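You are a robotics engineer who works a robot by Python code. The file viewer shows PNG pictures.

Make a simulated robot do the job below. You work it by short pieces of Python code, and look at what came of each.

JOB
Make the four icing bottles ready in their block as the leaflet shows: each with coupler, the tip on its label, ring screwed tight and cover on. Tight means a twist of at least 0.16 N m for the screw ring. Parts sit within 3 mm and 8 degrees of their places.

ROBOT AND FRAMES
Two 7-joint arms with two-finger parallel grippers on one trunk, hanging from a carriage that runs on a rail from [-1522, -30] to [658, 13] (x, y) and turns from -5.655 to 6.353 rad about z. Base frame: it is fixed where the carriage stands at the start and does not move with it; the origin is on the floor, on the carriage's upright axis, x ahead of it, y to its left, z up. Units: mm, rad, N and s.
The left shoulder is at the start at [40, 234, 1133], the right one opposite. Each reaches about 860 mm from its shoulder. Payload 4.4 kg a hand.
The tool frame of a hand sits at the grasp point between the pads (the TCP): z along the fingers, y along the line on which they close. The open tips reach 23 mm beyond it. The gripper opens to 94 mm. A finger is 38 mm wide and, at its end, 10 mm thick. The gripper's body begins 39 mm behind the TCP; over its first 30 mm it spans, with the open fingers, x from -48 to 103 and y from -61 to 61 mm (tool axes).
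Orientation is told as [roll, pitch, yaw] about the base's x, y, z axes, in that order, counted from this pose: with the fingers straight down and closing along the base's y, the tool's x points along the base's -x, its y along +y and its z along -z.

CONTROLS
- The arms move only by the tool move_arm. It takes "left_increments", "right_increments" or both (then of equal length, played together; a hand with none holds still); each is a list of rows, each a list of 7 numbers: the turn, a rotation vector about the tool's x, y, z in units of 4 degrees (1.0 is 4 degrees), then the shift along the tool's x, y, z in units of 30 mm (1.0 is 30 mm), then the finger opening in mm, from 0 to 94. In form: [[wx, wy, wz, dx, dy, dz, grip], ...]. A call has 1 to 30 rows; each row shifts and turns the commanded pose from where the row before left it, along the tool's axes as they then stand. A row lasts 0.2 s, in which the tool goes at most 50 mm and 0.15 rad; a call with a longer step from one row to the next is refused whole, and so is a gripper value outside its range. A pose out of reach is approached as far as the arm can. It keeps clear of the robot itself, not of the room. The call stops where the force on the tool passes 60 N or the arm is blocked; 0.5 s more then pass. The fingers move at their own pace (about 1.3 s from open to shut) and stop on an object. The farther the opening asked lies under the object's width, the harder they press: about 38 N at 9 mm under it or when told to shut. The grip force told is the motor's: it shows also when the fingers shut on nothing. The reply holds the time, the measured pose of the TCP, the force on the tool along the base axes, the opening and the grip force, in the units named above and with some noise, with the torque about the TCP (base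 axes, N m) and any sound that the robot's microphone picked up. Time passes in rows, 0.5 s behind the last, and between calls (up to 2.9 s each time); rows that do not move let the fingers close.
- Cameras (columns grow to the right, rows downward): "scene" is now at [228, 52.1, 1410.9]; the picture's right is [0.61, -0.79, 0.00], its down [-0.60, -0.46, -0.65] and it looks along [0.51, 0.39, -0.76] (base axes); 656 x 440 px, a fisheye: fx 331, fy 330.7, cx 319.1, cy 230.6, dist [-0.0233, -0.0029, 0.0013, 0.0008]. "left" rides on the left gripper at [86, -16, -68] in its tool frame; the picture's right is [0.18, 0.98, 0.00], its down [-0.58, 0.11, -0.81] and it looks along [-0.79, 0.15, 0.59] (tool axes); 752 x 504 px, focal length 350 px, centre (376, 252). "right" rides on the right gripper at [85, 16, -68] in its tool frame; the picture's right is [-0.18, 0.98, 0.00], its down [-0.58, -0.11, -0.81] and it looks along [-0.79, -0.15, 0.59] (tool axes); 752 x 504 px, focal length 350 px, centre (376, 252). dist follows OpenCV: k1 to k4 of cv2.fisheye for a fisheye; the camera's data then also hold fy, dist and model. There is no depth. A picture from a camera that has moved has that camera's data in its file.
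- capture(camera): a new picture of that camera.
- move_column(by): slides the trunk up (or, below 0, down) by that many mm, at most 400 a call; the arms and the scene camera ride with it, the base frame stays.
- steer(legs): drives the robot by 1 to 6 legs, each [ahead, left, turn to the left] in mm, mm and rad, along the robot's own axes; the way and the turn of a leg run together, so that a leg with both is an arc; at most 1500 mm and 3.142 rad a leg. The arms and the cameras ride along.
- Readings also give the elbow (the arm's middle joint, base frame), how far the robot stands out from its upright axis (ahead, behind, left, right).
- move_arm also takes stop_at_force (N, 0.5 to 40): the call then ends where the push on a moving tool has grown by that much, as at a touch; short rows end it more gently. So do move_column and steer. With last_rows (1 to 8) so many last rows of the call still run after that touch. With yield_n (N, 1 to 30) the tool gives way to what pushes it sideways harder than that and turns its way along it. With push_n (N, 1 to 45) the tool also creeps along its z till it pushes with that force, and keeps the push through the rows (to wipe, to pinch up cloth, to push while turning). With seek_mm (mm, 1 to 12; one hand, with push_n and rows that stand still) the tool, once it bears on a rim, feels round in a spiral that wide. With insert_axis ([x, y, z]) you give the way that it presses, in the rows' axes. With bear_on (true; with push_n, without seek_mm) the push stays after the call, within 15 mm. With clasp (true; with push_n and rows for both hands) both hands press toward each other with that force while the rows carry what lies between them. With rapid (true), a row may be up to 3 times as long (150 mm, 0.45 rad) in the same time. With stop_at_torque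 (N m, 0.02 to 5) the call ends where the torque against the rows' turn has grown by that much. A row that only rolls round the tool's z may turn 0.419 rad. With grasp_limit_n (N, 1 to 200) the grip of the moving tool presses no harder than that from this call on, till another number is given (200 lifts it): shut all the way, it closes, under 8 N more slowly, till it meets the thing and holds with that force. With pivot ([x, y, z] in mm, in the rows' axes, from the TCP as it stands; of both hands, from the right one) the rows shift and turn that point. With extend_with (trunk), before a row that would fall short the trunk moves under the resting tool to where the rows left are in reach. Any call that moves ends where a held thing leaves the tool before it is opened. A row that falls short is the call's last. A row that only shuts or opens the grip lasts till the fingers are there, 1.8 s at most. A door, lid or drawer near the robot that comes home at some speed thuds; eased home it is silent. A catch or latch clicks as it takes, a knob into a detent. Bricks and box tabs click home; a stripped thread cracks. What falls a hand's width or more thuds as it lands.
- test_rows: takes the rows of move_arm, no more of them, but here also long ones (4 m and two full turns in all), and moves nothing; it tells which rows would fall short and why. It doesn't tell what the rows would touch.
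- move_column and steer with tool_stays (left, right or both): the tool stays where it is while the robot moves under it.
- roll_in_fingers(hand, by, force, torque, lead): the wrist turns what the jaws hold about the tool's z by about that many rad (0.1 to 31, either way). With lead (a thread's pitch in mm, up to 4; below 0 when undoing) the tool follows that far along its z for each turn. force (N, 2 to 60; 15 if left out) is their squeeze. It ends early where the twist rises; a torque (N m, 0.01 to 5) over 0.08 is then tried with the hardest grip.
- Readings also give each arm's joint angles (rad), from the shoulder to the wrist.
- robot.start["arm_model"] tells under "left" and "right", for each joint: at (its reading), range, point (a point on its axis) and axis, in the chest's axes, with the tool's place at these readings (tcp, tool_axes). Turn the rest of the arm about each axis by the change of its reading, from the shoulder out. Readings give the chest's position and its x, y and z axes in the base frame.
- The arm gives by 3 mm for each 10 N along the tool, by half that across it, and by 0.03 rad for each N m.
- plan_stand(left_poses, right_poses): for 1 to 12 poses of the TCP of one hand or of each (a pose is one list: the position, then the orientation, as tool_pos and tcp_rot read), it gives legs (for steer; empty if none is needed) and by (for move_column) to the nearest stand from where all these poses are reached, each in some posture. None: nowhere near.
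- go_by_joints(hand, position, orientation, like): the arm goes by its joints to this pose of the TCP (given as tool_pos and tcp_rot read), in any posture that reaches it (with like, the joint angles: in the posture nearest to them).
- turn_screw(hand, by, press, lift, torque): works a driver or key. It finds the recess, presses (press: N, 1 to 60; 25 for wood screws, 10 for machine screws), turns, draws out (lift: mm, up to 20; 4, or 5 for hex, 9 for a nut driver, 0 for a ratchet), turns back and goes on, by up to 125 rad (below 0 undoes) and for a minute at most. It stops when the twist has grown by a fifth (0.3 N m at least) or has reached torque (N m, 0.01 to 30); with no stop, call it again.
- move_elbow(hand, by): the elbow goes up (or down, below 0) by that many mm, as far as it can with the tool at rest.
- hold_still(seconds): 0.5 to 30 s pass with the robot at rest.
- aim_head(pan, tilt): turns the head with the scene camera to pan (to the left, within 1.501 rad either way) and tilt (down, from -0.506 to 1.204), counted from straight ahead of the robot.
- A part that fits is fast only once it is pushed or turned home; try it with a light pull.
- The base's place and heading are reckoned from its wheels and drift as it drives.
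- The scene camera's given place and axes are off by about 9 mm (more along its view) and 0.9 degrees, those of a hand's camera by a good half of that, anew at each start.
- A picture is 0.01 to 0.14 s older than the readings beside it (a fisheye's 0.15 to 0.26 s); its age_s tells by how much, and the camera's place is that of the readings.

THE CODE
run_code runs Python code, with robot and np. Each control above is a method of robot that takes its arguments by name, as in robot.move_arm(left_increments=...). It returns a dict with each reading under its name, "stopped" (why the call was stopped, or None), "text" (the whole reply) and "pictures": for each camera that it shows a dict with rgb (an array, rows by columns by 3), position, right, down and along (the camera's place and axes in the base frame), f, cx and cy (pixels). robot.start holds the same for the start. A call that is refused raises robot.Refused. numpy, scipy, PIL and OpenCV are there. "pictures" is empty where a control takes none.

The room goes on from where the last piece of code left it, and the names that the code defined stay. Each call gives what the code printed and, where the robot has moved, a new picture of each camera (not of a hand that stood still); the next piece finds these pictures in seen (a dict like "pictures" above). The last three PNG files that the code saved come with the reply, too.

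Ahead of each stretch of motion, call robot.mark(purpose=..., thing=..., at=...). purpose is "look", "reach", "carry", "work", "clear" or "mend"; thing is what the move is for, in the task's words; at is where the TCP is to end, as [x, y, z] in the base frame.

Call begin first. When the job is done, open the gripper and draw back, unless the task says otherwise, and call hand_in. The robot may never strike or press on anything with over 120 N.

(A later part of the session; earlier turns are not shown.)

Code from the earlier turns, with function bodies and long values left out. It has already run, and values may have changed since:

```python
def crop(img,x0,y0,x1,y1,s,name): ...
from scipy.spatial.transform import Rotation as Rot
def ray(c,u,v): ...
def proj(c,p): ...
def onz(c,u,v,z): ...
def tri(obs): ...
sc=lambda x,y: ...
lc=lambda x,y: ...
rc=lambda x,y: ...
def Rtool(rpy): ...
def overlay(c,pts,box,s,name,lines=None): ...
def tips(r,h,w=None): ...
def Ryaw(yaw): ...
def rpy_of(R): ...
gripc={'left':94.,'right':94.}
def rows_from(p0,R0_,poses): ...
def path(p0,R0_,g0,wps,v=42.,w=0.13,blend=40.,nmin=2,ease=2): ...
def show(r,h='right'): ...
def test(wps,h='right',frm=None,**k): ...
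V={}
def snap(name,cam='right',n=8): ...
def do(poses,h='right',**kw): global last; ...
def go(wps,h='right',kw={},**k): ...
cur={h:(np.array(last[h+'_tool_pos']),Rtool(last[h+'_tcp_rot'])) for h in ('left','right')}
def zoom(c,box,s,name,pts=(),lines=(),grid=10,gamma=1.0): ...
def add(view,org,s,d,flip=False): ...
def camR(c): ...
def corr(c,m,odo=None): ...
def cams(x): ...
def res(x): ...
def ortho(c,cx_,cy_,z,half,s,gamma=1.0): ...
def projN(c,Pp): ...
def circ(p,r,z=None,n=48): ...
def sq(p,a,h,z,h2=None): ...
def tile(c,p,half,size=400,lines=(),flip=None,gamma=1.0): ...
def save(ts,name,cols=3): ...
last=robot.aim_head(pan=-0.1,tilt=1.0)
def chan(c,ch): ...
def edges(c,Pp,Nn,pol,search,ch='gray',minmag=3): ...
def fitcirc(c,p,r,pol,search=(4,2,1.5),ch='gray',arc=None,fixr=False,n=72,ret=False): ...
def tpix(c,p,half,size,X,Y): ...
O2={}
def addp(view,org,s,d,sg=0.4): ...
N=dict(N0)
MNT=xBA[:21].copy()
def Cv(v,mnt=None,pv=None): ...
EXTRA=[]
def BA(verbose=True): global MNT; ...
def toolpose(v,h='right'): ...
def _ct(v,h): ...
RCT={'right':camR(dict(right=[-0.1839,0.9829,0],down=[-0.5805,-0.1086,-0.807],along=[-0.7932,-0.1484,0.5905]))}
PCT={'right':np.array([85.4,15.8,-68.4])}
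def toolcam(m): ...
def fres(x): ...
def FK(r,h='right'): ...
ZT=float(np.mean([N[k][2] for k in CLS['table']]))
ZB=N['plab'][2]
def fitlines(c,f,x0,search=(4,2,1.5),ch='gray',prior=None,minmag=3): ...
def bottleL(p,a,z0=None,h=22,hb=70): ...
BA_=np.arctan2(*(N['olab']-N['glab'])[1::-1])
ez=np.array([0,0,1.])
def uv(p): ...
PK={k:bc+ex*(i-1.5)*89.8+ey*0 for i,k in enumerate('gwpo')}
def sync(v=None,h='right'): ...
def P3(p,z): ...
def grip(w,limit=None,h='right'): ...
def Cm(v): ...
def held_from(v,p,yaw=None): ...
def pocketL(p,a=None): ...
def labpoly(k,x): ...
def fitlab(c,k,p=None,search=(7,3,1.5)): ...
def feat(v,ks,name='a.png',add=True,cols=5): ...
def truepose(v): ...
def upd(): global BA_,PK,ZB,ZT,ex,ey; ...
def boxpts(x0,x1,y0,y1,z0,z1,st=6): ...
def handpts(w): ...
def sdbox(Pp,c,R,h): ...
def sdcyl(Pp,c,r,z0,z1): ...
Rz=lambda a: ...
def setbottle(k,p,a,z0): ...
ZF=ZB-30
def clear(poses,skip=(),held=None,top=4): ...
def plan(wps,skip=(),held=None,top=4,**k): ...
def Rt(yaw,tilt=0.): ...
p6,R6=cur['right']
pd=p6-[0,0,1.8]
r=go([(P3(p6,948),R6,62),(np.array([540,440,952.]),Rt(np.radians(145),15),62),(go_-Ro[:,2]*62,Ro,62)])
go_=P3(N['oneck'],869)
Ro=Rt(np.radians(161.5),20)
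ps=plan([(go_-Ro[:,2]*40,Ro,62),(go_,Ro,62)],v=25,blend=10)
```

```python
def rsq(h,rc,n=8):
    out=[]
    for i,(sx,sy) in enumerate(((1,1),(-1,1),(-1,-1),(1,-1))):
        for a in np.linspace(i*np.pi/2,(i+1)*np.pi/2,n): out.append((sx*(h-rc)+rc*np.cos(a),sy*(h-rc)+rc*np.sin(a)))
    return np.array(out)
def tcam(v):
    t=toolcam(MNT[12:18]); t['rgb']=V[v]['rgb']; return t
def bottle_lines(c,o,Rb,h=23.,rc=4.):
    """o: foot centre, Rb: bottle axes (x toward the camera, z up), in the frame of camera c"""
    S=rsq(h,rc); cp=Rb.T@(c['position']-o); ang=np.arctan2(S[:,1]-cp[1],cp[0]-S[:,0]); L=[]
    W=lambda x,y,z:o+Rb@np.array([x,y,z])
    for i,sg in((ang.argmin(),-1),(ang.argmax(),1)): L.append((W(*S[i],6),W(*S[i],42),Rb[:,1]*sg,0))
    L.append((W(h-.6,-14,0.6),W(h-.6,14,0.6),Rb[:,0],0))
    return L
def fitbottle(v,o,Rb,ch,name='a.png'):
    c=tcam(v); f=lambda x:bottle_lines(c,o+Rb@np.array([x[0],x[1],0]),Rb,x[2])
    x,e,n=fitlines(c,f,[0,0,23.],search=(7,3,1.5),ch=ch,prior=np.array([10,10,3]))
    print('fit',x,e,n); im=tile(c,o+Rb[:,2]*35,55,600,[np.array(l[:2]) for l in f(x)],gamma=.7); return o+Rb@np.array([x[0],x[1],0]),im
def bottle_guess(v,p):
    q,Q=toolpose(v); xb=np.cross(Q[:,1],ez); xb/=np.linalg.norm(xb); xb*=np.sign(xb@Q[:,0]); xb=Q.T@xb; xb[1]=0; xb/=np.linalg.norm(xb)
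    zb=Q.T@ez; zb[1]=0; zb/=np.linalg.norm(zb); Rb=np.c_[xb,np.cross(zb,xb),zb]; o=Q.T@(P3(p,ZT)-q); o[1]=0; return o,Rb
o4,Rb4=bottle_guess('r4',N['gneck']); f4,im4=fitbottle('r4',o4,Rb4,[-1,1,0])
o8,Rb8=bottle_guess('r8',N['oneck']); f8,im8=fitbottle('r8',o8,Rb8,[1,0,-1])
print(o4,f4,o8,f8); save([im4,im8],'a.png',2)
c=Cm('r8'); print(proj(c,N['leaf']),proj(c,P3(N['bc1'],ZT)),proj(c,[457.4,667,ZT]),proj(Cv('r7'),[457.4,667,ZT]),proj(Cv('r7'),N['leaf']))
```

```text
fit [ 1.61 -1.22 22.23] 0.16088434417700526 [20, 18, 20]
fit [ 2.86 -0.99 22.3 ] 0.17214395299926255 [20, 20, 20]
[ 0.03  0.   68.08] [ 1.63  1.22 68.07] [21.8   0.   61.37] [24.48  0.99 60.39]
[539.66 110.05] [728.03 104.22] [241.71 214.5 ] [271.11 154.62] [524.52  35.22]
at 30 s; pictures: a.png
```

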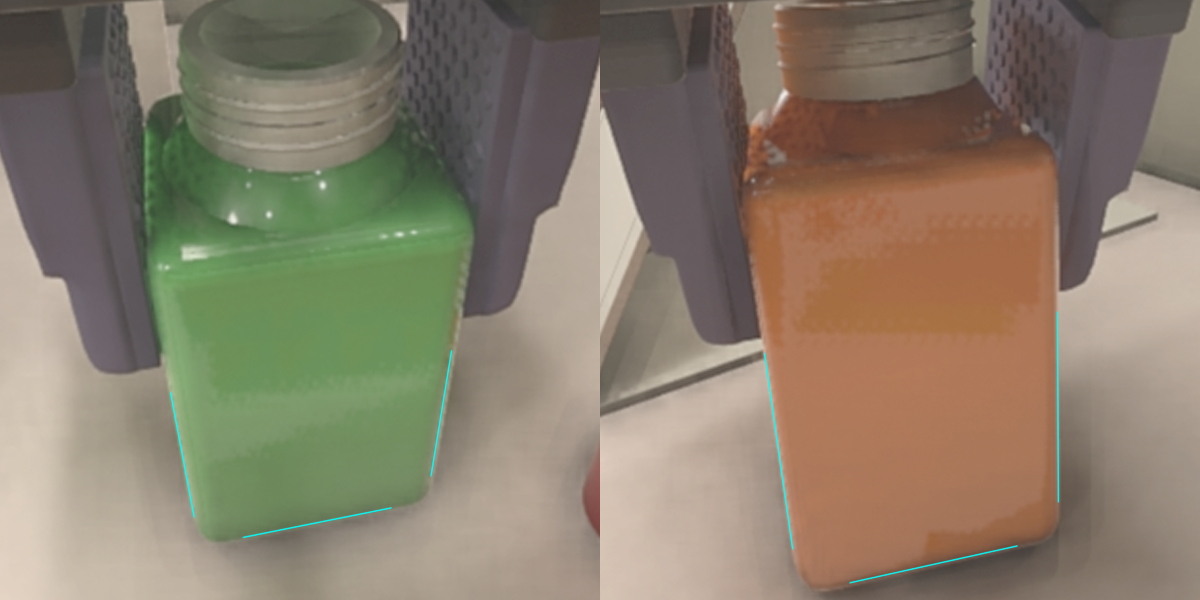

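```python
for v in('r1','r2','r3','r5','r6','r7','r8'):
    p,R=FK(V[v]['read']); q,Q=toolpose(v); t=truepose(v)[0]; print(v,'true',t,'fk',p-t,'cam',q-t,'read',np.array(V[v]['read']['right_tool_pos'])-t,'cmd',V[v]['cmd']['right'][0]-t)
q8=np.array([514.5,533.7,870.]); Q8=toolpose('r8')[1]; cur['right']=(q8,Q8)
hold_o=np.array([23.1,1.0,63.1])
def heldbottle(o,Rb): return (o+np.vstack([boxpts(-23,23,-23,23,0,72),boxpts(-13,13,-13,13,72,91)])@Rb.T,46)
def tcp_for(p,R,o): return np.array(p)-R@o
Rpo=Rt(np.pi/2+BA_,20.08)
wps=[(q8+[8,-3,62],Q8,30),(tcp_for(P3(PK['o']+[-25,18,0],ZB+30),Rpo,hold_o),Rpo,30),(tcp_for(P3(PK['o'],ZB+10),Rpo,hold_o),Rpo,30)]
ps=plan(wps,skip=('obody','oneck',('held','table')),held=heldbottle(hold_o,Rb8),blend=30,v=38,top=6)
```

```text
r1 true [ 722.28  308.67 1059.98] fk [1.16 0.02 0.21] cam [-0.09 -0.16 -0.02] read [ 0.22  0.73 -0.18] cmd [ 0.22  0.73 -0.18]
r2 true [620.35 503.23 943.11] fk [ 0.9   0.89 -0.1 ] cam [ 0.73  0.35 -0.12] read [ 1.85  2.07 -0.21] cmd [ 1.65  1.77 -1.11]
r3 true [627.78 504.8  871.6 ] fk [ 2.27  0.69 -0.61] cam [-0.23 -0.54 -0.49] read [ 0.32  0.9  -0.9 ] cmd [ 0.1   0.42 -0.6 ]
r5 true [474.13 357.64 924.38] fk [0.27 1.12 0.24] cam [-0.28  1.06 -0.25] read [-0.53  0.86  0.12] cmd [-0.16 -0.32 -0.38]
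r6 true [474.75 359.04 883.72] fk [ 0.72  1.67 -0.02] cam [-0.26 -0.13  0.63] read [-0.85  1.76 -0.92] cmd [-0.85  1.76 -0.92]
r7 true [534.41 531.52 926.84] fk [ 1.26  0.91 -0.51] cam [-0.05 -0.38  0.18] read [ 0.69  0.48 -0.84] cmd [ 0.4  -1.9   0.42]
r8 true [514.47 531.87 868.07] fk [0.44 2.93 1.43] cam [ 0.  0. -0.] read [0.03 2.63 1.53] cmd [0.7  3.98 0.93]
14 every row is in reach
clear: [('held', 'block', 10.2, 13), ('box', 'leaf', 20.9, 0), ('fing', 'leaf', 22.2, 0), ('held', 'leaf', 27.6, 0), ('house', 'leaf', 37.7, 0), ('house', 'wbody', 40.8, 0)]
at 30 s; pictures: scene
```

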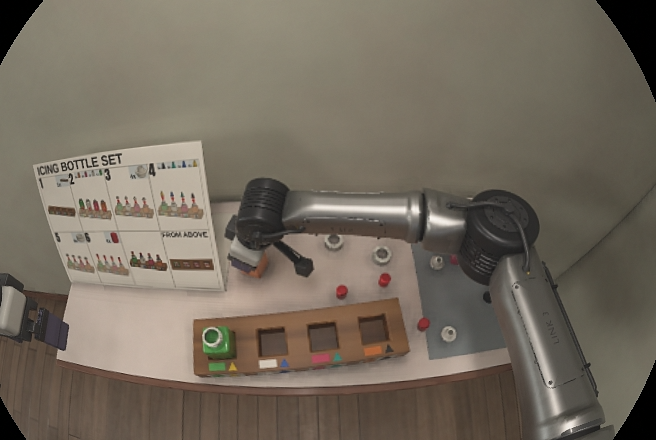

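```python
def est(r,c):
    R=camR(c)@RCT['right'].T; pc=c['position']-R@PCT['right']
    return np.mean([pc,FK(r)[0]-[.9,1.,0],np.array(r['right_tool_pos'])-[.2,1.,-.3]],0),pc,R
def rsnap(name,n=5):
    c=snap(name,'right',n); p,pc,R=est(last,c); c['position']=c['position']+(p-pc); cur['right']=(p,R)
    print(name,p,rpy_of(R)*1e3,'miss',p-c['cmd']['right'][0],Rot.from_matrix(R@c['cmd']['right'][1].T).as_rotvec()*1e3); return c
robot.mark(purpose='carry',thing='orange icing bottle',at=[741,390,881])
do(ps); r9=rsnap('r9')
save(feat('r9',['ring1','ring2','coupA','coupC','cov1','cov2','pneck'],add=False),'a.png',4)
zoom(Cv('r9'),(150,0,650,200),3,'b.png',lines=pocketL(PK['o'])[:2]+pocketL(PK['p']),gamma=.7);
```

```text
t 32.8 stop None pos [742.1, 390.3, 917.6] rot [0.005, -0.35, 1.685] F [0.4, -0.6, -1.8] T [0.03, -0.04, -0.02] w 45.9 15.1
r9 [742.23 389.18 918.18] [   4.07 -348.   1683.52] miss [ 0.19 -0.67 -2.82] [-2.89  3.52 -4.81]
ring1 none
ring2 none
r9 coupA [ 5.77 -8.66  0.  ] (24.96, 0.06, 16) BAD
r9 coupC [2.4  0.86 0.  ] (4.93, 0.11, 72) ok
r9 cov1 [ 1.02 -0.33  0.  ] (10.2, 0.25, 66) BAD
cov2 none
r9 pneck [6.06 6.11 0.  ] (11.9, 0.12, 68) ok
at 33 s; pictures: scene, right, a.png, b.png
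```

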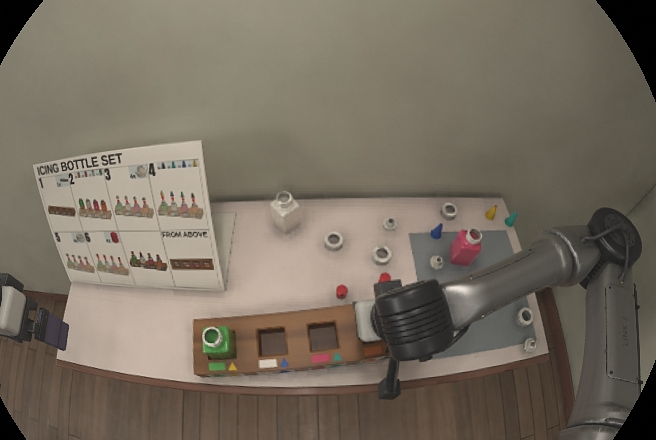

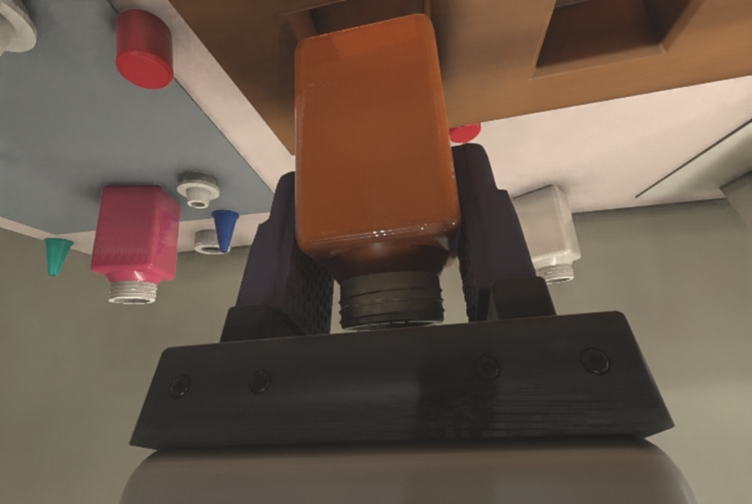

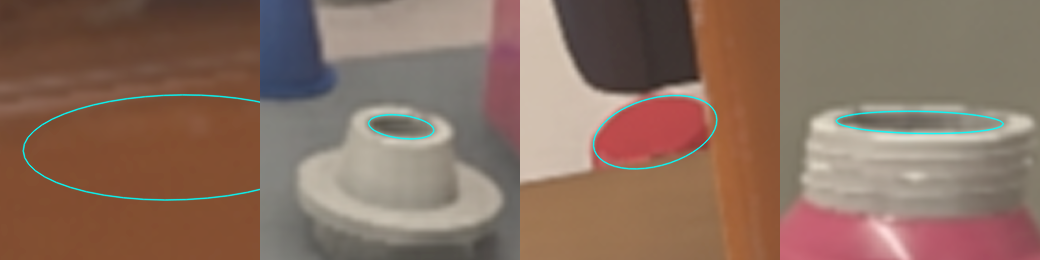

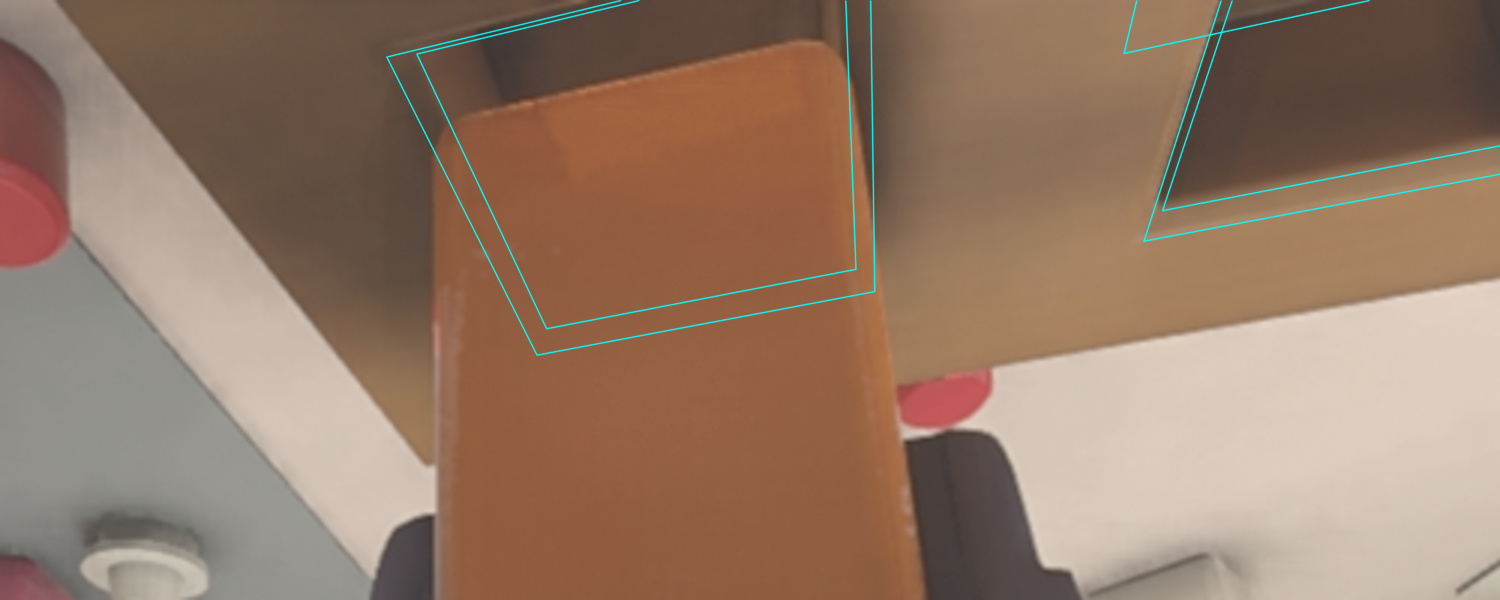

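```python
t=PK['o']+[0,-0.5,0]; print('foot',cur['right'][0]+cur['right'][1]@hold_o)
r=go([(tcp_for(P3(t,ZB+3),Rpo,hold_o),Rpo,30),(tcp_for(P3(t,ZF-3),Rpo,hold_o),Rpo,30)],v=5,blend=0,ease=0,kw=dict(stop_at_force=6))
r10=rsnap('r10',3); print('foot',cur['right'][0]+cur['right'][1]@hold_o)
```

```text
foot [741.   388.84 850.99]
t 35.3 stop stopped in row 9 (right hand): the force on the tool changed by as much as was asked; the commanded pose now lies on the row's line, as far along as the tool got pos [743.3, 390.4, 880.4] rot [-0.003, -0.352, 1.693] F [0.0, 0.1, -1.5] T [-0.01, 0.03, -0.04] w 45.9 15.2
r10 [742.19 389.7  881.13] [  -1.85 -352.77 1689.1 ] miss [-1.11 -0.7   0.73] [ 0.63  1.16 -3.5 ]
foot [741.3  389.71 813.93]
at 35 s; pictures: scene, right
```

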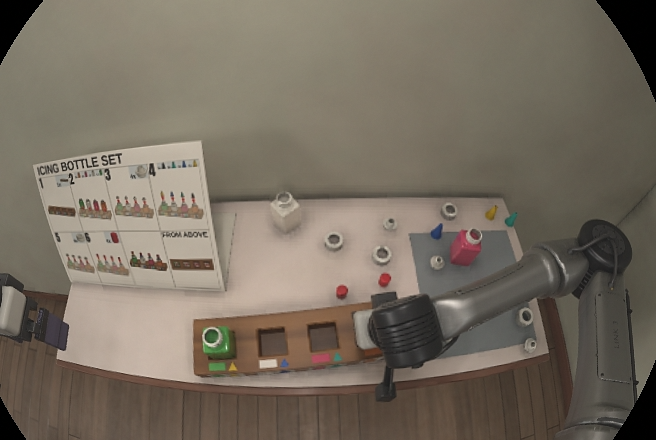

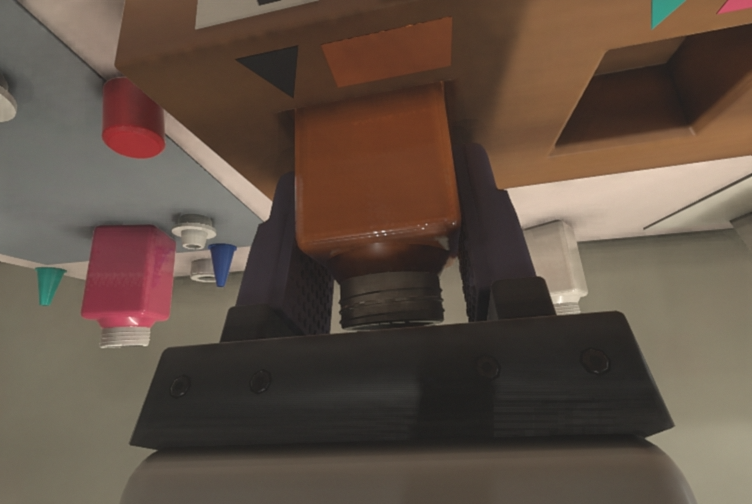

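```python
def release(w,down=1.0):
    p,R=cur['right']; pd=p-[0,0,down]
    return do(([(pd,R,gripc['right'])] if down else [])+[(pd,R,w)])
setbottle('o',PK['o'],BA_,ZF)
p,R=cur['right']; Rk=Rt(np.radians(80)); gp=P3(N['pneck']+[.5,.5,0],871)
wps=[(p+[0,-6,70],R,62),(P3(gp+[-25,-20,0],955),Rk,62),(P3(gp,938),Rk,62)]
gripc['right']=62; ps=plan(wps,top=5); gripc['right']=30
robot.mark(purpose='clear',thing='orange icing bottle',at=[742,384,950])
release(62)
robot.mark(purpose='reach',thing='pink icing bottle',at=[952,551,871])
go(wps); r11=rsnap('r11')
ts=feat('r10',['olab','ktri'])+feat('r9',['coupC'])+feat('r11',['pneck','coupC','ring4','coupA','ring2','cov4'])
save(ts+[tile(Cv('r11'),P3(gp,860),60,260,bottleL(gp,np.radians(-10)))],'a.png',5)
```

```text
11 every row is in reach
clear: [('fing', 'obody', 6.9, 0), ('fing', 'oneck', 10.4, 2), ('fing', 'block', 13.5, 0), ('house', 'oneck', 15.5, 0), ('fing', 'pneck', 25.9, 10)]
t 36.4 stop None pos [742.7, 390.7, 879.2] rot [-0.003, -0.352, 1.693] F [-1.2, 1.5, -0.2] T [0.02, 0.01, 0.01] w 61.9 0.0
t 39.1 stop None pos [951.9, 552.5, 938.2] rot [0.0, -0.002, 1.395] F [1.2, 0.0, 0.6] T [0.05, -0.03, -0.02] w 61.9 0.1
r11 [951.48 551.78 938.37] [  -0.84    1.04 1395.04] miss [-0.46  1.29  0.37] [-1.17 -0.65 -1.22]
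r10 olab [ 0.88 -0.07 -0.03] (np.float64(-0.012), 0.12, [20, 20, 20, 20]) ok
r10 ktri [ 0.96 -0.17  0.01] (np.float64(0.013), 0.09, [20, 20, 20]) ok
r9 coupC [2.4  0.86 0.  ] (4.93, 0.11, 72) ok
r11 pneck [1.41 0.03 0.  ] (12.48, 0.06, 72) ok
coupC none
r11 ring4 [ 1.78 -0.78  0.  ] (12.07, 0.07, 72) ok
r11 coupA [ 1.47 -0.4   0.  ] (5.24, 0.1, 72) ok
ring2 none
r11 cov4 [ 3.23 -1.06  0.  ] (10.2, 0.11, 72) ok
at 39 s; pictures: scene, right, a.png
```

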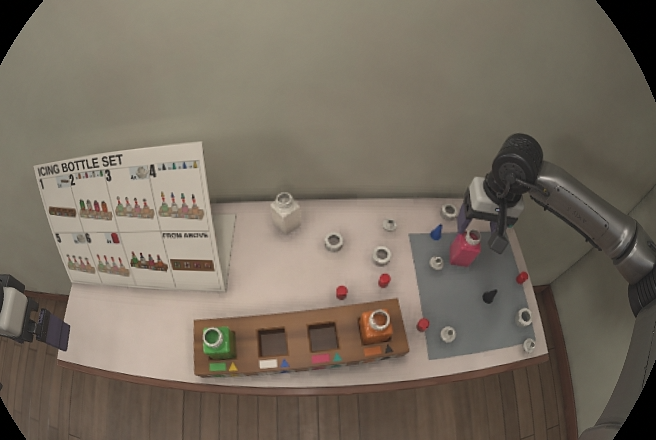

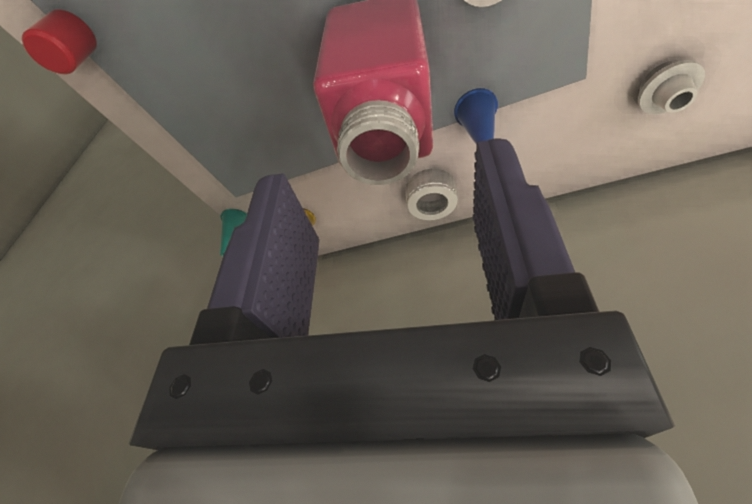

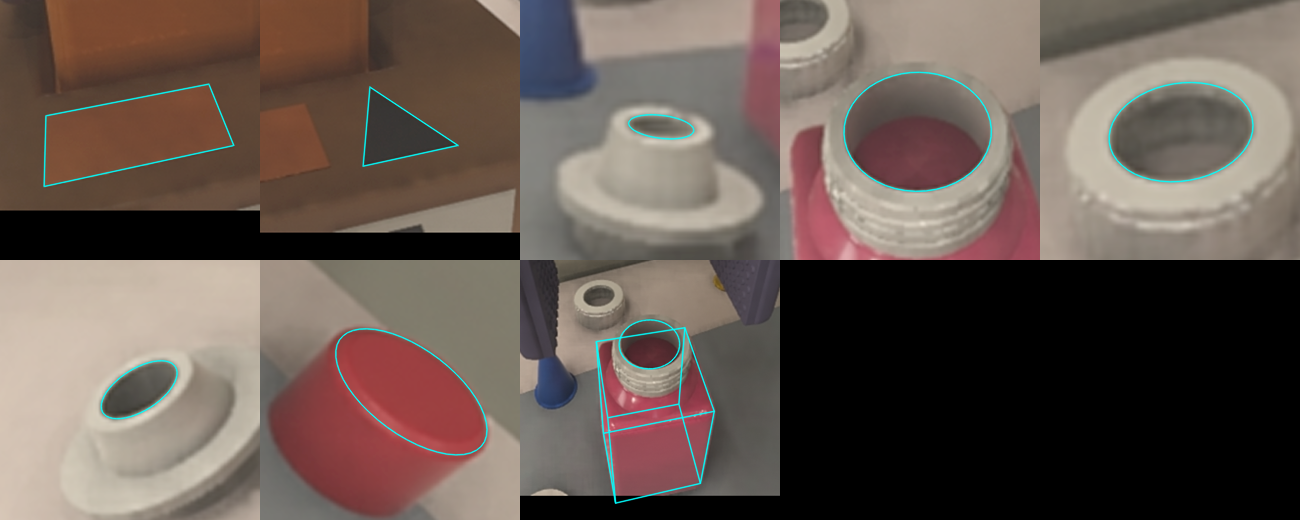

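```python
BA(); upd(); print(toolcam(MNT[12:18])['position'],N['pneck'],ZT,ZB,BA_,PK)
F_=np.diag([1.,-1,-1])
def ucam(v):
    """the hand camera in an upright tool frame: x toward the camera, z up, origin at the TCP"""
    t=tcam(v)
    for k in('position','right','down','along'): t[k]=F_@t[k]
    return t
ts=[]
for v in('r4','r5','r6'):
    c=ucam(v); f=fitcirc(c,[1,-.5,22.5],15.3,0,search=(4,2,1.5),arc=(60,300)); f1=fitcirc(c,[1,-.5,22.5],12.4,1,search=(4,2,1.5),arc=(-120,120)); print(v,f,f1)
    ts.append(tile(c,np.array([0,0,20.]),22,450,[circ(f[0],f[1])]+([circ(f1[0],f1[1])] if f1 else []),gamma=.5))
save(ts,'a.png')
```

```text
mount 0 [  0.05   1.2  -10.74] [-0.59 -0.44 -0.73] sd [1.38 1.51 1.38] [0.14 0.15 0.14]
mount 1 [-2.5   9.46 17.6 ] [-0.27  0.19  0.82] sd [2.2  2.05 1.82] [0.21 0.22 0.2 ]
mount 2 [-1.67 -3.88 -3.24] [-0.44 -0.5   0.44] sd [0.35 0.73 0.57] [0.09 0.1  0.08]
l0 [-0.02  0.07  0.13] [-0.03  0.02  0.09] med 0.62 [('bc2', 1.2)]
r0 [ 0.04  0.02 -0.16] [ 0.03 -0.02  0.04] med 0.65 [('cov3', 1.4), ('ring3', 1.5)]
r1 [-0.16  0.   -0.44] [-0.09 -0.07  0.02] med 0.11 []
r10 [ 0.38 -0.12 -0.05] [ 0.01  0.02 -0.  ] med 0.01 []
r11 [ 0.38 -0.3   0.54] [-0.04  0.08  0.01] med 0.03 []
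r2 [ 0.22  0.01 -0.41] [ 0.02  0.01 -0.02] med 0.04 []
r3 [-0.46  0.74  0.1 ] [-0.03 -0.01 -0.03] med 0.04 []
r5 [-0.36 -0.37 -1.04] [ 0.01 -0.02 -0.02] med 0.04 []
r6 [-0.16 -0.35  0.46] [ 0.04 -0.07  0.03] med 0.02 []
r7 [-0.51 -0.08 -0.09] [-0.04 -0.03  0.01] med 0.17 [('leaf', 1.2)]
r9 [ 0.4  -0.23  0.18] [0.03 0.07 0.02] med 0.02 []
s0 [ 0.05 -0.18 -0.51] [ 0.02 -0.07 -0.22] med 0.42 [('oneck', 1.3)]
s1 [0.99 0.24 0.17] [-0.02  0.29  0.37] med 0.34 []
s2 [-1.03 -0.01  0.15] [-0.04 -0.25 -0.21] med 0.25 []
[ 90.53  15.06 -67.18] [952.21 549.83 894.23] 802.8772044695154 843.775299176064 0.11757206113001312 {'g': array([473.85, 357.51, 843.78]), 'w': array([563.09, 368.11, 843.78]), 'p': array([652.26, 378.64, 843.78]), 'o': array([741.6 , 389.14, 843.78])}
r4 (array([ 1.81, -0.9 , 22.5 ]), np.float64(15.116750017469), 0.1821256711429501, 62) (array([ 1.3 , -0.77, 22.5 ]), np.float64(11.806880450616521), 0.15041626206036304, 44)
r5 (array([ 1.84, -0.82, 22.5 ]), np.float64(15.046984399686973), 0.13078333994059635, 60) (array([ 0.78, -0.64, 22.5 ]), np.float64(12.281765110924136), 0.10336717529420215, 61)
r6 (array([ 1.93, -0.88, 22.5 ]), np.float64(15.102465761955234), 0.200288262392254, 67) (array([ 0.81, -0.69, 22.5 ]), np.float64(12.245694367200798), 0.10252147004285145, 66)
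at 39 s; pictures: a.png
```

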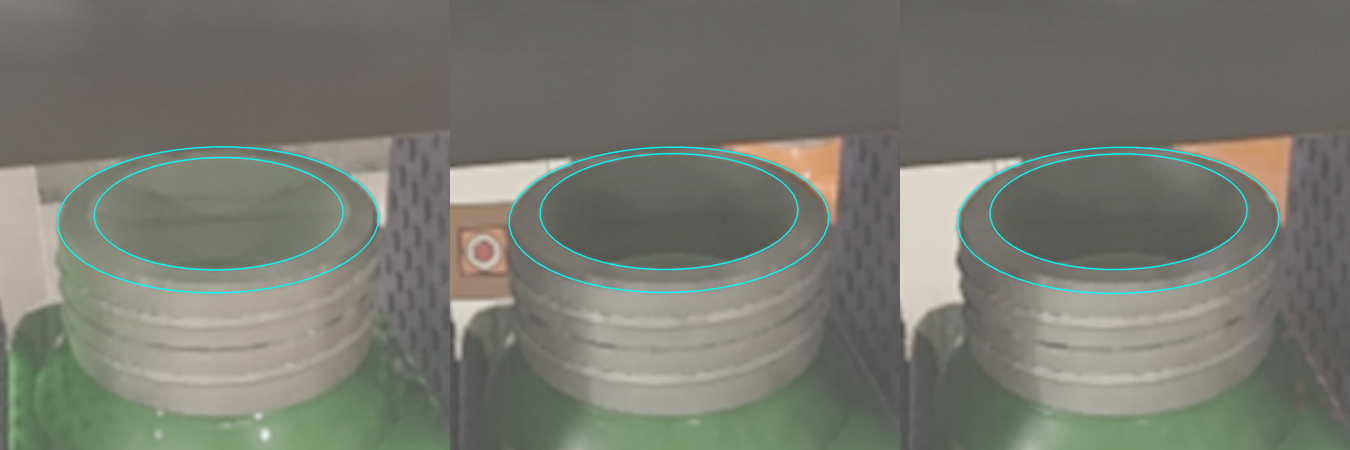

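```python
EXTRA[:]=[lambda m,X:(toolcam(m[12:18])['position']-[89.6,14.25,-67.0])/[.7,.1,.9]]
BA(False); upd(); print(toolcam(MNT[12:18])['position'],N['pneck'],ZT,ZB,BA_,PK)
cur['right']=truepose('r11'); print(cur['right'][0])
gp=P3(N['pneck'],871.5)
ps=plan([(P3(gp,912),Rk,60),(gp,Rk,60)],v=25,blend=12)
do(ps); grip(30,limit=18); r12=rsnap('r12',4)
o,Rb=bottle_guess('r12',N['pneck']); f,im=fitbottle('r12',o,Rb,[1,-1,0]); print(o,f); save([im],'a.png',1)
```

```text
[ 90.51  14.27 -67.4 ] [952.99 549.91 894.4 ] 802.9706275121442 843.9426298382068 0.117481286146379 {'g': array([474.54, 357.64, 843.94]), 'w': array([563.79, 368.24, 843.94]), 'p': array([652.96, 378.75, 843.94]), 'o': array([742.33, 389.25, 843.94])}
[951.1  552.41 937.86]
5 every row is in reach
clear: [('fing', 'pbody', 6.0, 2), ('fing', 'pneck', 12.6, 2), ('house', 'pneck', 17.1, 4), ('fing', 'btip', 20.4, 4)]
t 40.4 stop None pos [953.0, 549.7, 871.4] rot [-0.002, 0.0, 1.395] F [-0.3, 0.5, -0.5] T [0.0, -0.04, 0.01] w 59.7 0.1
t 42.3 stop None pos [954.2, 549.3, 872.6] rot [-0.002, -0.002, 1.395] F [0.2, 0.2, 0.7] T [-0.04, 0.0, 0.01] w 45.9 15.0
r12 [953.37 548.6  872.31] [  -3.87   -1.72 1395.61] miss [ 0.38 -1.31  0.81] [ 1.03 -4.11 -0.66]
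fit [ 1.06 -0.1  22.74] 0.14838714280606766 [20, 20, 20]
[-1.1   0.   69.33] [-0.04  0.1  69.33]
at 42 s; pictures: scene, right, a.png
```

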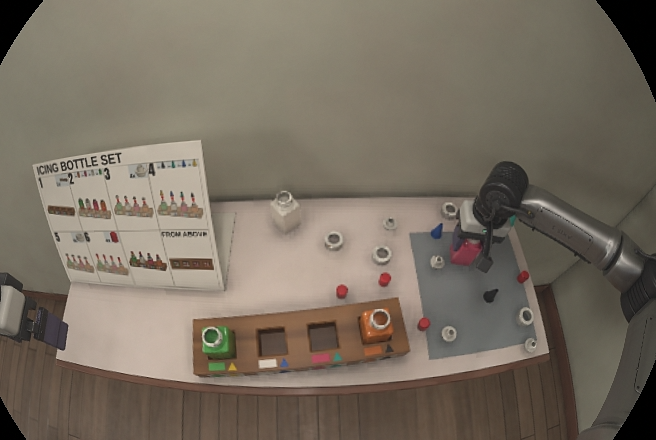

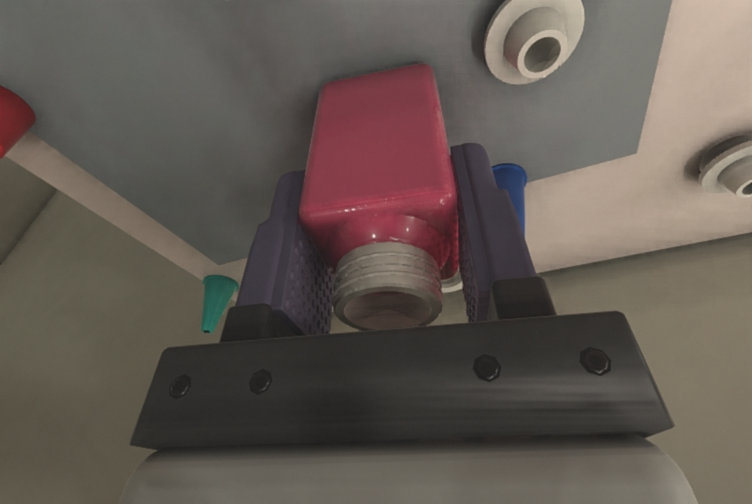

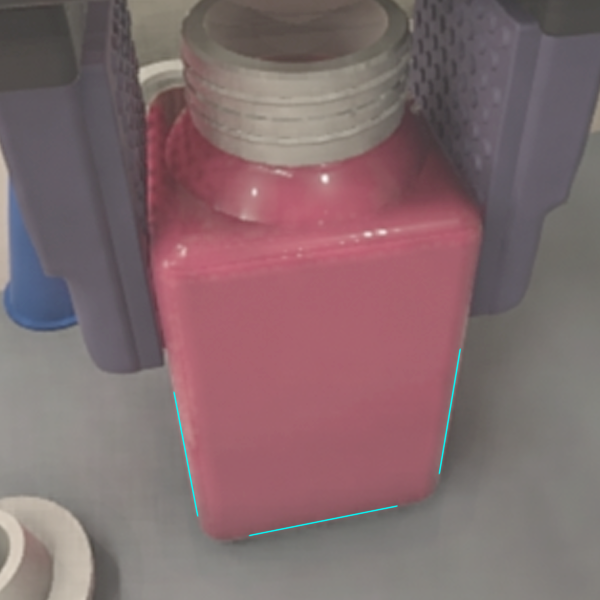

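```python
hold=np.array([-.7,0,69.3]); Rp=Rt(np.pi/2+BA_); p,R=cur['right']
wps=[(P3(p+[-5,-3,0],935),R,30),(np.array([685,490,945.]),Rp,30),(tcp_for(P3(PK['p']+[0,14,0],ZB+28),Rp,hold),Rp,30),(tcp_for(P3(PK['p'],ZB+10),Rp,hold),Rp,30)]
ps=plan(wps,skip=('pbody','pneck',('held','table')),held=heldbottle(hold,Rb),blend=60,v=40,top=6)
robot.mark(purpose='carry',thing='pink icing bottle',at=[653,379,883])
do(ps); r13=rsnap('r13')
ts=feat('r12',['coupC'])+feat('r13',['wlab','btri','olab','ktri','ttri','cov3','ring2','coupA']); save(ts,'a.png',5)
zoom(Cv('r13'),(150,0,650,200),3,'b.png',lines=pocketL(PK['p'])[:2]+pocketL(PK['w']),gamma=.7);
```

```text
14 every row is in reach
clear: [('held', 'block', 10.3, 13), ('held', 'coupC', 17.0, 1), ('held', 'obody', 24.3, 11), ('held', 'btip', 26.6, 2), ('fing', 'btip', 27.0, 0), ('fing', 'coupC', 31.9, 0)]
t 45.6 stop None pos [653.9, 378.2, 923.1] rot [0.005, 0.0, 1.691] F [-0.2, -0.8, -1.6] T [-0.02, -0.03, 0.0] w 45.9 15.2
r13 [653.97 377.29 922.95] [   5.28    1.73 1689.71] miss [ 0.92 -0.77 -0.3 ] [-2.34  5.04  1.43]
r12 coupC [-0.22 -1.65  0.  ] (5.44, 0.08, 72) ok
r13 wlab [ 0.    0.   -0.04] (np.float64(0.0), 0.0, [0, 0, 0, 0]) BAD
r13 btri [0.   0.   0.02] (np.float64(0.0), 0.0, [0, 0, 0]) BAD
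r13 olab [-0.05 -0.47 -0.05] (np.float64(-0.011), 0.08, [20, 20, 20, 20]) ok
r13 ktri [-0.16 -0.41  0.04] (np.float64(0.006), 0.0, [20, 20, 20]) ok
r13 ttri [-0.09 -0.5  -0.01] (np.float64(-0.002), 0.02, [18, 20, 20]) ok
r13 cov3 [ 2.03 -0.96  0.  ] (10.2, 0.35, 72) BAD
ring2 none
coupA none
at 46 s; pictures: scene, right, a.png, b.png
```

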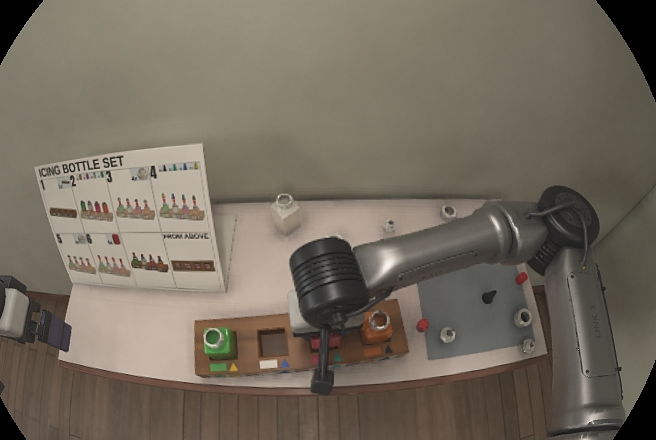

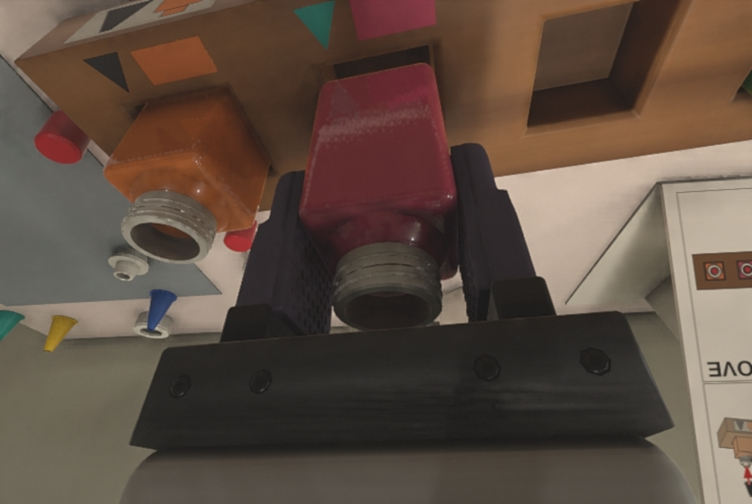

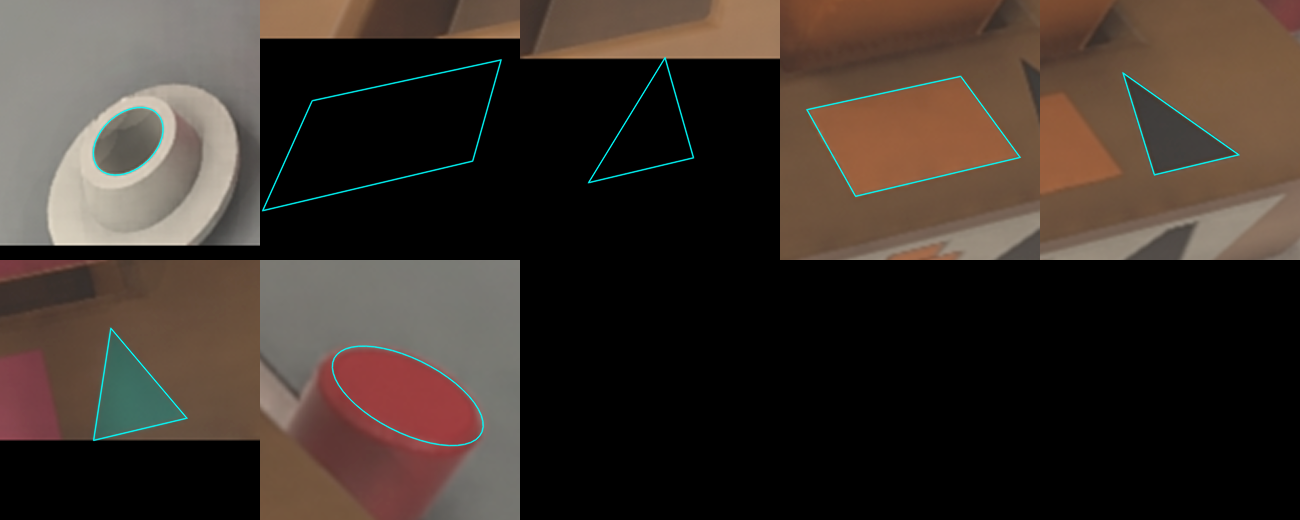

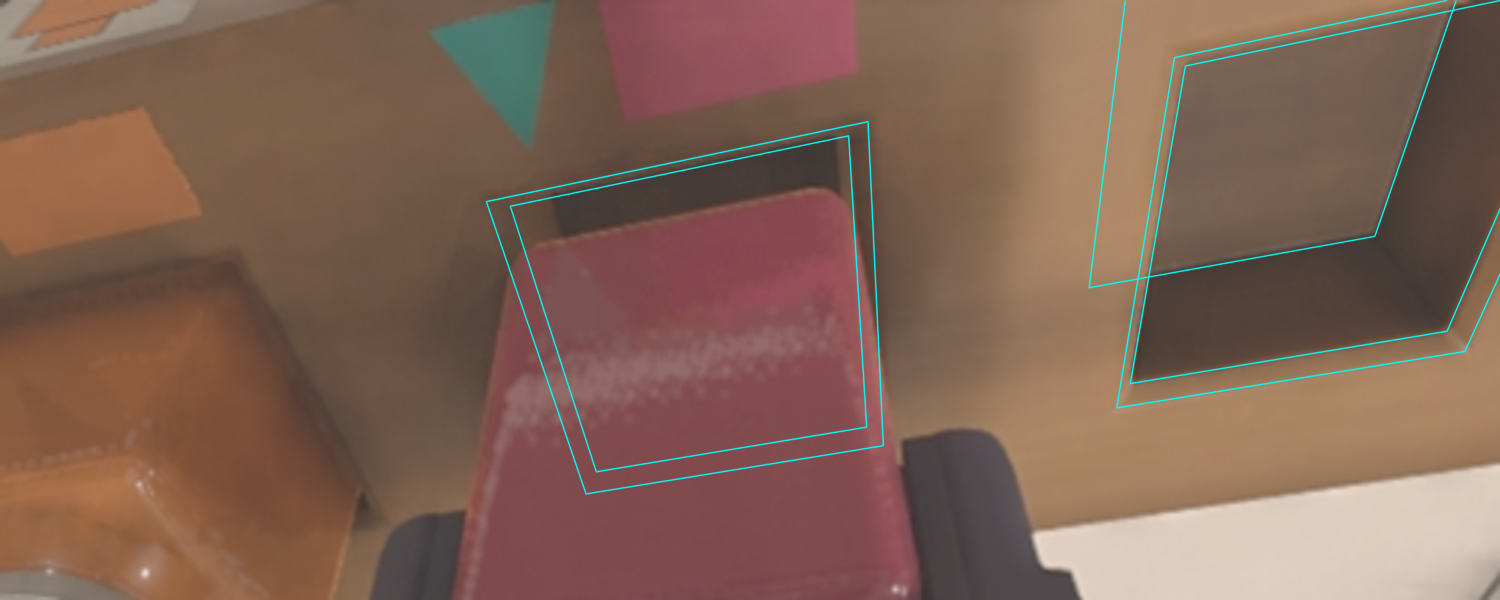

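```python
t=PK['p']+[-.1,-0.5,0]; print('foot',cur['right'][0]+cur['right'][1]@hold)
Rp2=Rot.from_rotvec([0.001,0.002,0]).as_matrix()@Rp
r=go([(tcp_for(P3(t,ZB+3),Rp2,hold),Rp2,30),(tcp_for(P3(t,ZF-3),Rp2,hold),Rp2,30)],v=5,blend=0,ease=0,kw=dict(stop_at_force=6))
r14=rsnap('r14',3); print('foot',cur['right'][0]+cur['right'][1]@hold)
setbottle('p',PK['p'],BA_,ZF)
p,R=cur['right']; Rw=Rt(np.radians(128),14); gw=P3(N['wneck'],870); print(gw)
wps=[(p+[0,0,70],R,62),(gw-Rw[:,2]*85+[8,-20,0],Rw,62),(gw-Rw[:,2]*63,Rw,62)]
gripc['right']=62; ps=plan(wps+[(gw,Rw,62)],top=9); gripc['right']=30
```

```text
foot [653.53 377.82 853.65]
t 47.6 stop None pos [653.0, 379.2, 882.9] rot [0.003, -0.004, 1.686] F [0.9, 1.9, 4.1] T [0.02, -0.12, -0.03] w 45.9 15.0
r14 [652.56 378.26 882.94] [   2.64   -5.53 1687.38] miss [-0.52  0.77  3.07] [ 4.19  1.27 -0.89]
foot [652.25 379.31 813.65]
[578.98 638.44 870.  ]
12 every row is in reach
clear: [('fing', 'wbody', 7.4, 11), ('fing', 'pbody', 7.5, 1), ('house', 'wneck', 12.7, 11), ('fing', 'wneck', 13.9, 11), ('fing', 'pneck', 14.0, 1), ('house', 'wall', 18.6, 11), ('fing', 'obody', 19.2, 0), ('fing', 'block', 20.5, 0), ('house', 'pneck', 21.6, 0)]
at 48 s; pictures: scene, right
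```

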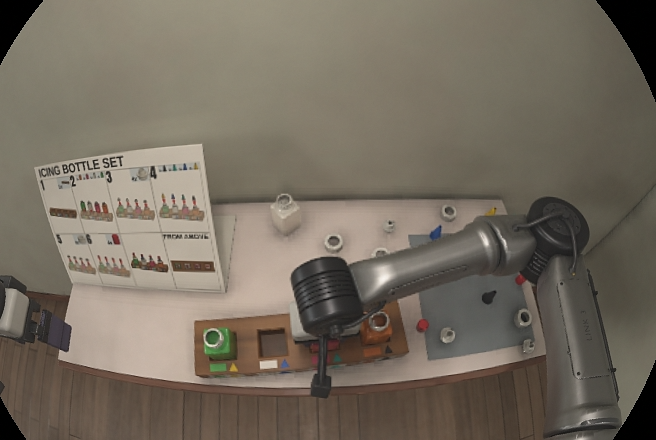

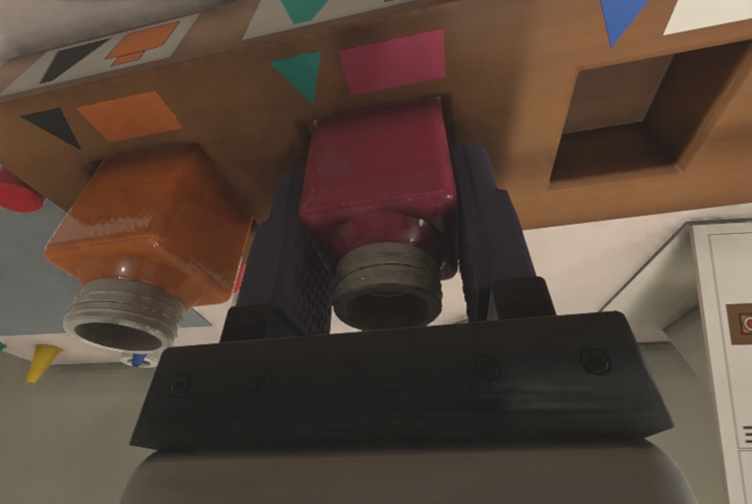

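```python
cur['right']=(p-[0,0,2],R)
robot.mark(purpose='clear',thing='pink icing bottle',at=[653,378,952])
release(62,0)
robot.mark(purpose='reach',thing='white icing bottle',at=[579,638,870])
r=go(wps); print(r['right_joint angles'],r['chest position']); r15=rsnap('r15')
ts=feat('r14',['olab','ktri','ttri','plab'])+feat('r15',['wneck'])
save(ts+[tile(Cv('r15'),P3(gw,860),60,260,bottleL(gw,np.radians(38)))],'a.png',3)
```

```text
t 49.2 stop None pos [652.9, 379.1, 882.9] rot [0.0, -0.006, 1.688] F [0.4, 0.2, 0.9] T [0.0, -0.01, 0.01] w 61.9 0.0
t 51.8 stop None pos [587.6, 625.4, 930.6] rot [-0.002, -0.239, 2.236] F [-0.6, -0.8, -0.6] T [0.0, 0.03, -0.01] w 61.9 0.1
[1.492, 0.188, -1.587, 1.293, -1.758, 1.314, -2.611] [654.2, 13.9, 1136.0]
r15 [587.49 625.66 930.17] [  -1.47 -239.3  2236.54] miss [-0.87 -0.77 -0.96] [-3.09 -4.24  2.16]
r14 olab [-0.22 -0.18 -0.05] (np.float64(-0.014), 0.09, [20, 20, 20, 20]) ok
r14 ktri [-0.46 -0.15  0.04] (np.float64(0.009), 0.08, [20, 20, 20]) ok
r14 ttri [-0.12 -0.21 -0.01] (np.float64(0.0), 0.09, [20, 20, 20]) ok
r14 plab [-0.08 -0.24  0.  ] (np.float64(-0.011), 0.09, [20, 20, 20, 20]) ok
r15 wneck [-0.1   0.67  0.  ] (13.52, 0.19, 47) BAD
at 52 s; pictures: scene, right, a.png
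```

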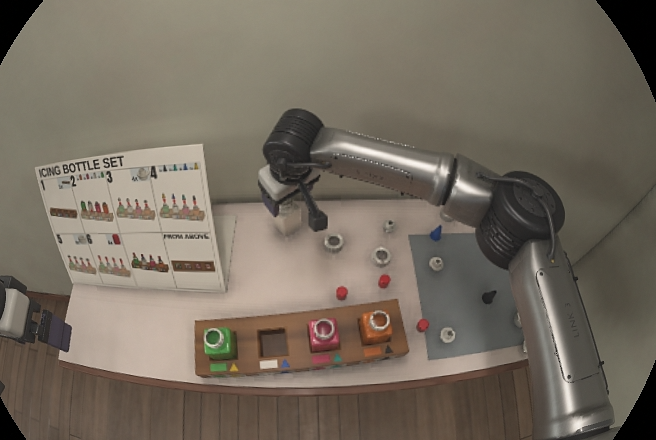

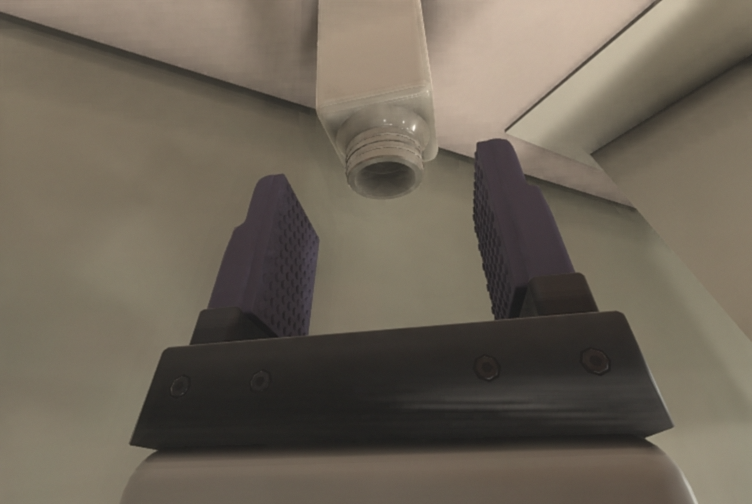

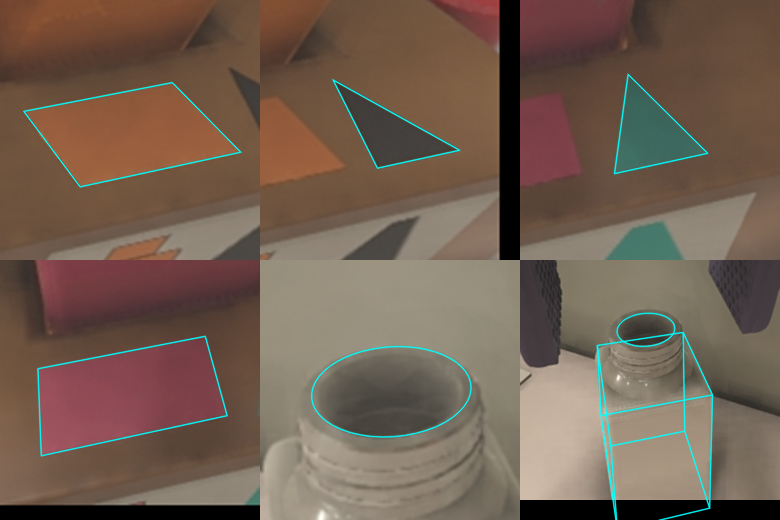

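```python
f=fitcirc(Cv('r15'),N['wneck'],12.4,1,search=(2,1.5,1),fixr=True); print(f)
gw=P3(f[0],870)
ps=plan([(gw-Rw[:,2]*40,Rw,60),(gw,Rw,60)],v=25,blend=12)
do(ps); grip(30,limit=18); r16=rsnap('r16',4)
o,Rb=bottle_guess('r16',gw); f,im=fitbottle('r16',o,Rb,'gray'); print(o,f); save([im],'a.png',1)
```

```text
(array([579.32, 637.93, 894.51]), 12.4, 0.17269285869471085, 56)
5 every row is in reach
clear: [('fing', 'wbody', 6.5, 4), ('house', 'wneck', 12.9, 4), ('fing', 'wneck', 13.0, 4), ('house', 'wall', 19.1, 4)]
t 53.4 stop None pos [580.8, 639.1, 869.8] rot [0.001, -0.246, 2.237] F [0.6, -0.5, 0.4] T [-0.01, 0.01, 0.0] w 60.3 0.1
t 55.2 stop None pos [580.6, 639.1, 870.0] rot [0.0, -0.247, 2.237] F [-0.2, -0.4, 0.9] T [0.01, -0.04, 0.02] w 46.0 14.9
r16 [579.62 638.51 870.13] [   0.36 -247.14 2234.98] miss [0.3  0.58 0.13] [1.98 1.99 1.05]
fit [-0.88 -0.14 22.64] 0.09380062170900773 [20, 20, 20]
[16.7   0.   65.06] [15.84  0.14 65.27]
at 55 s; pictures: scene, right, a.png
```

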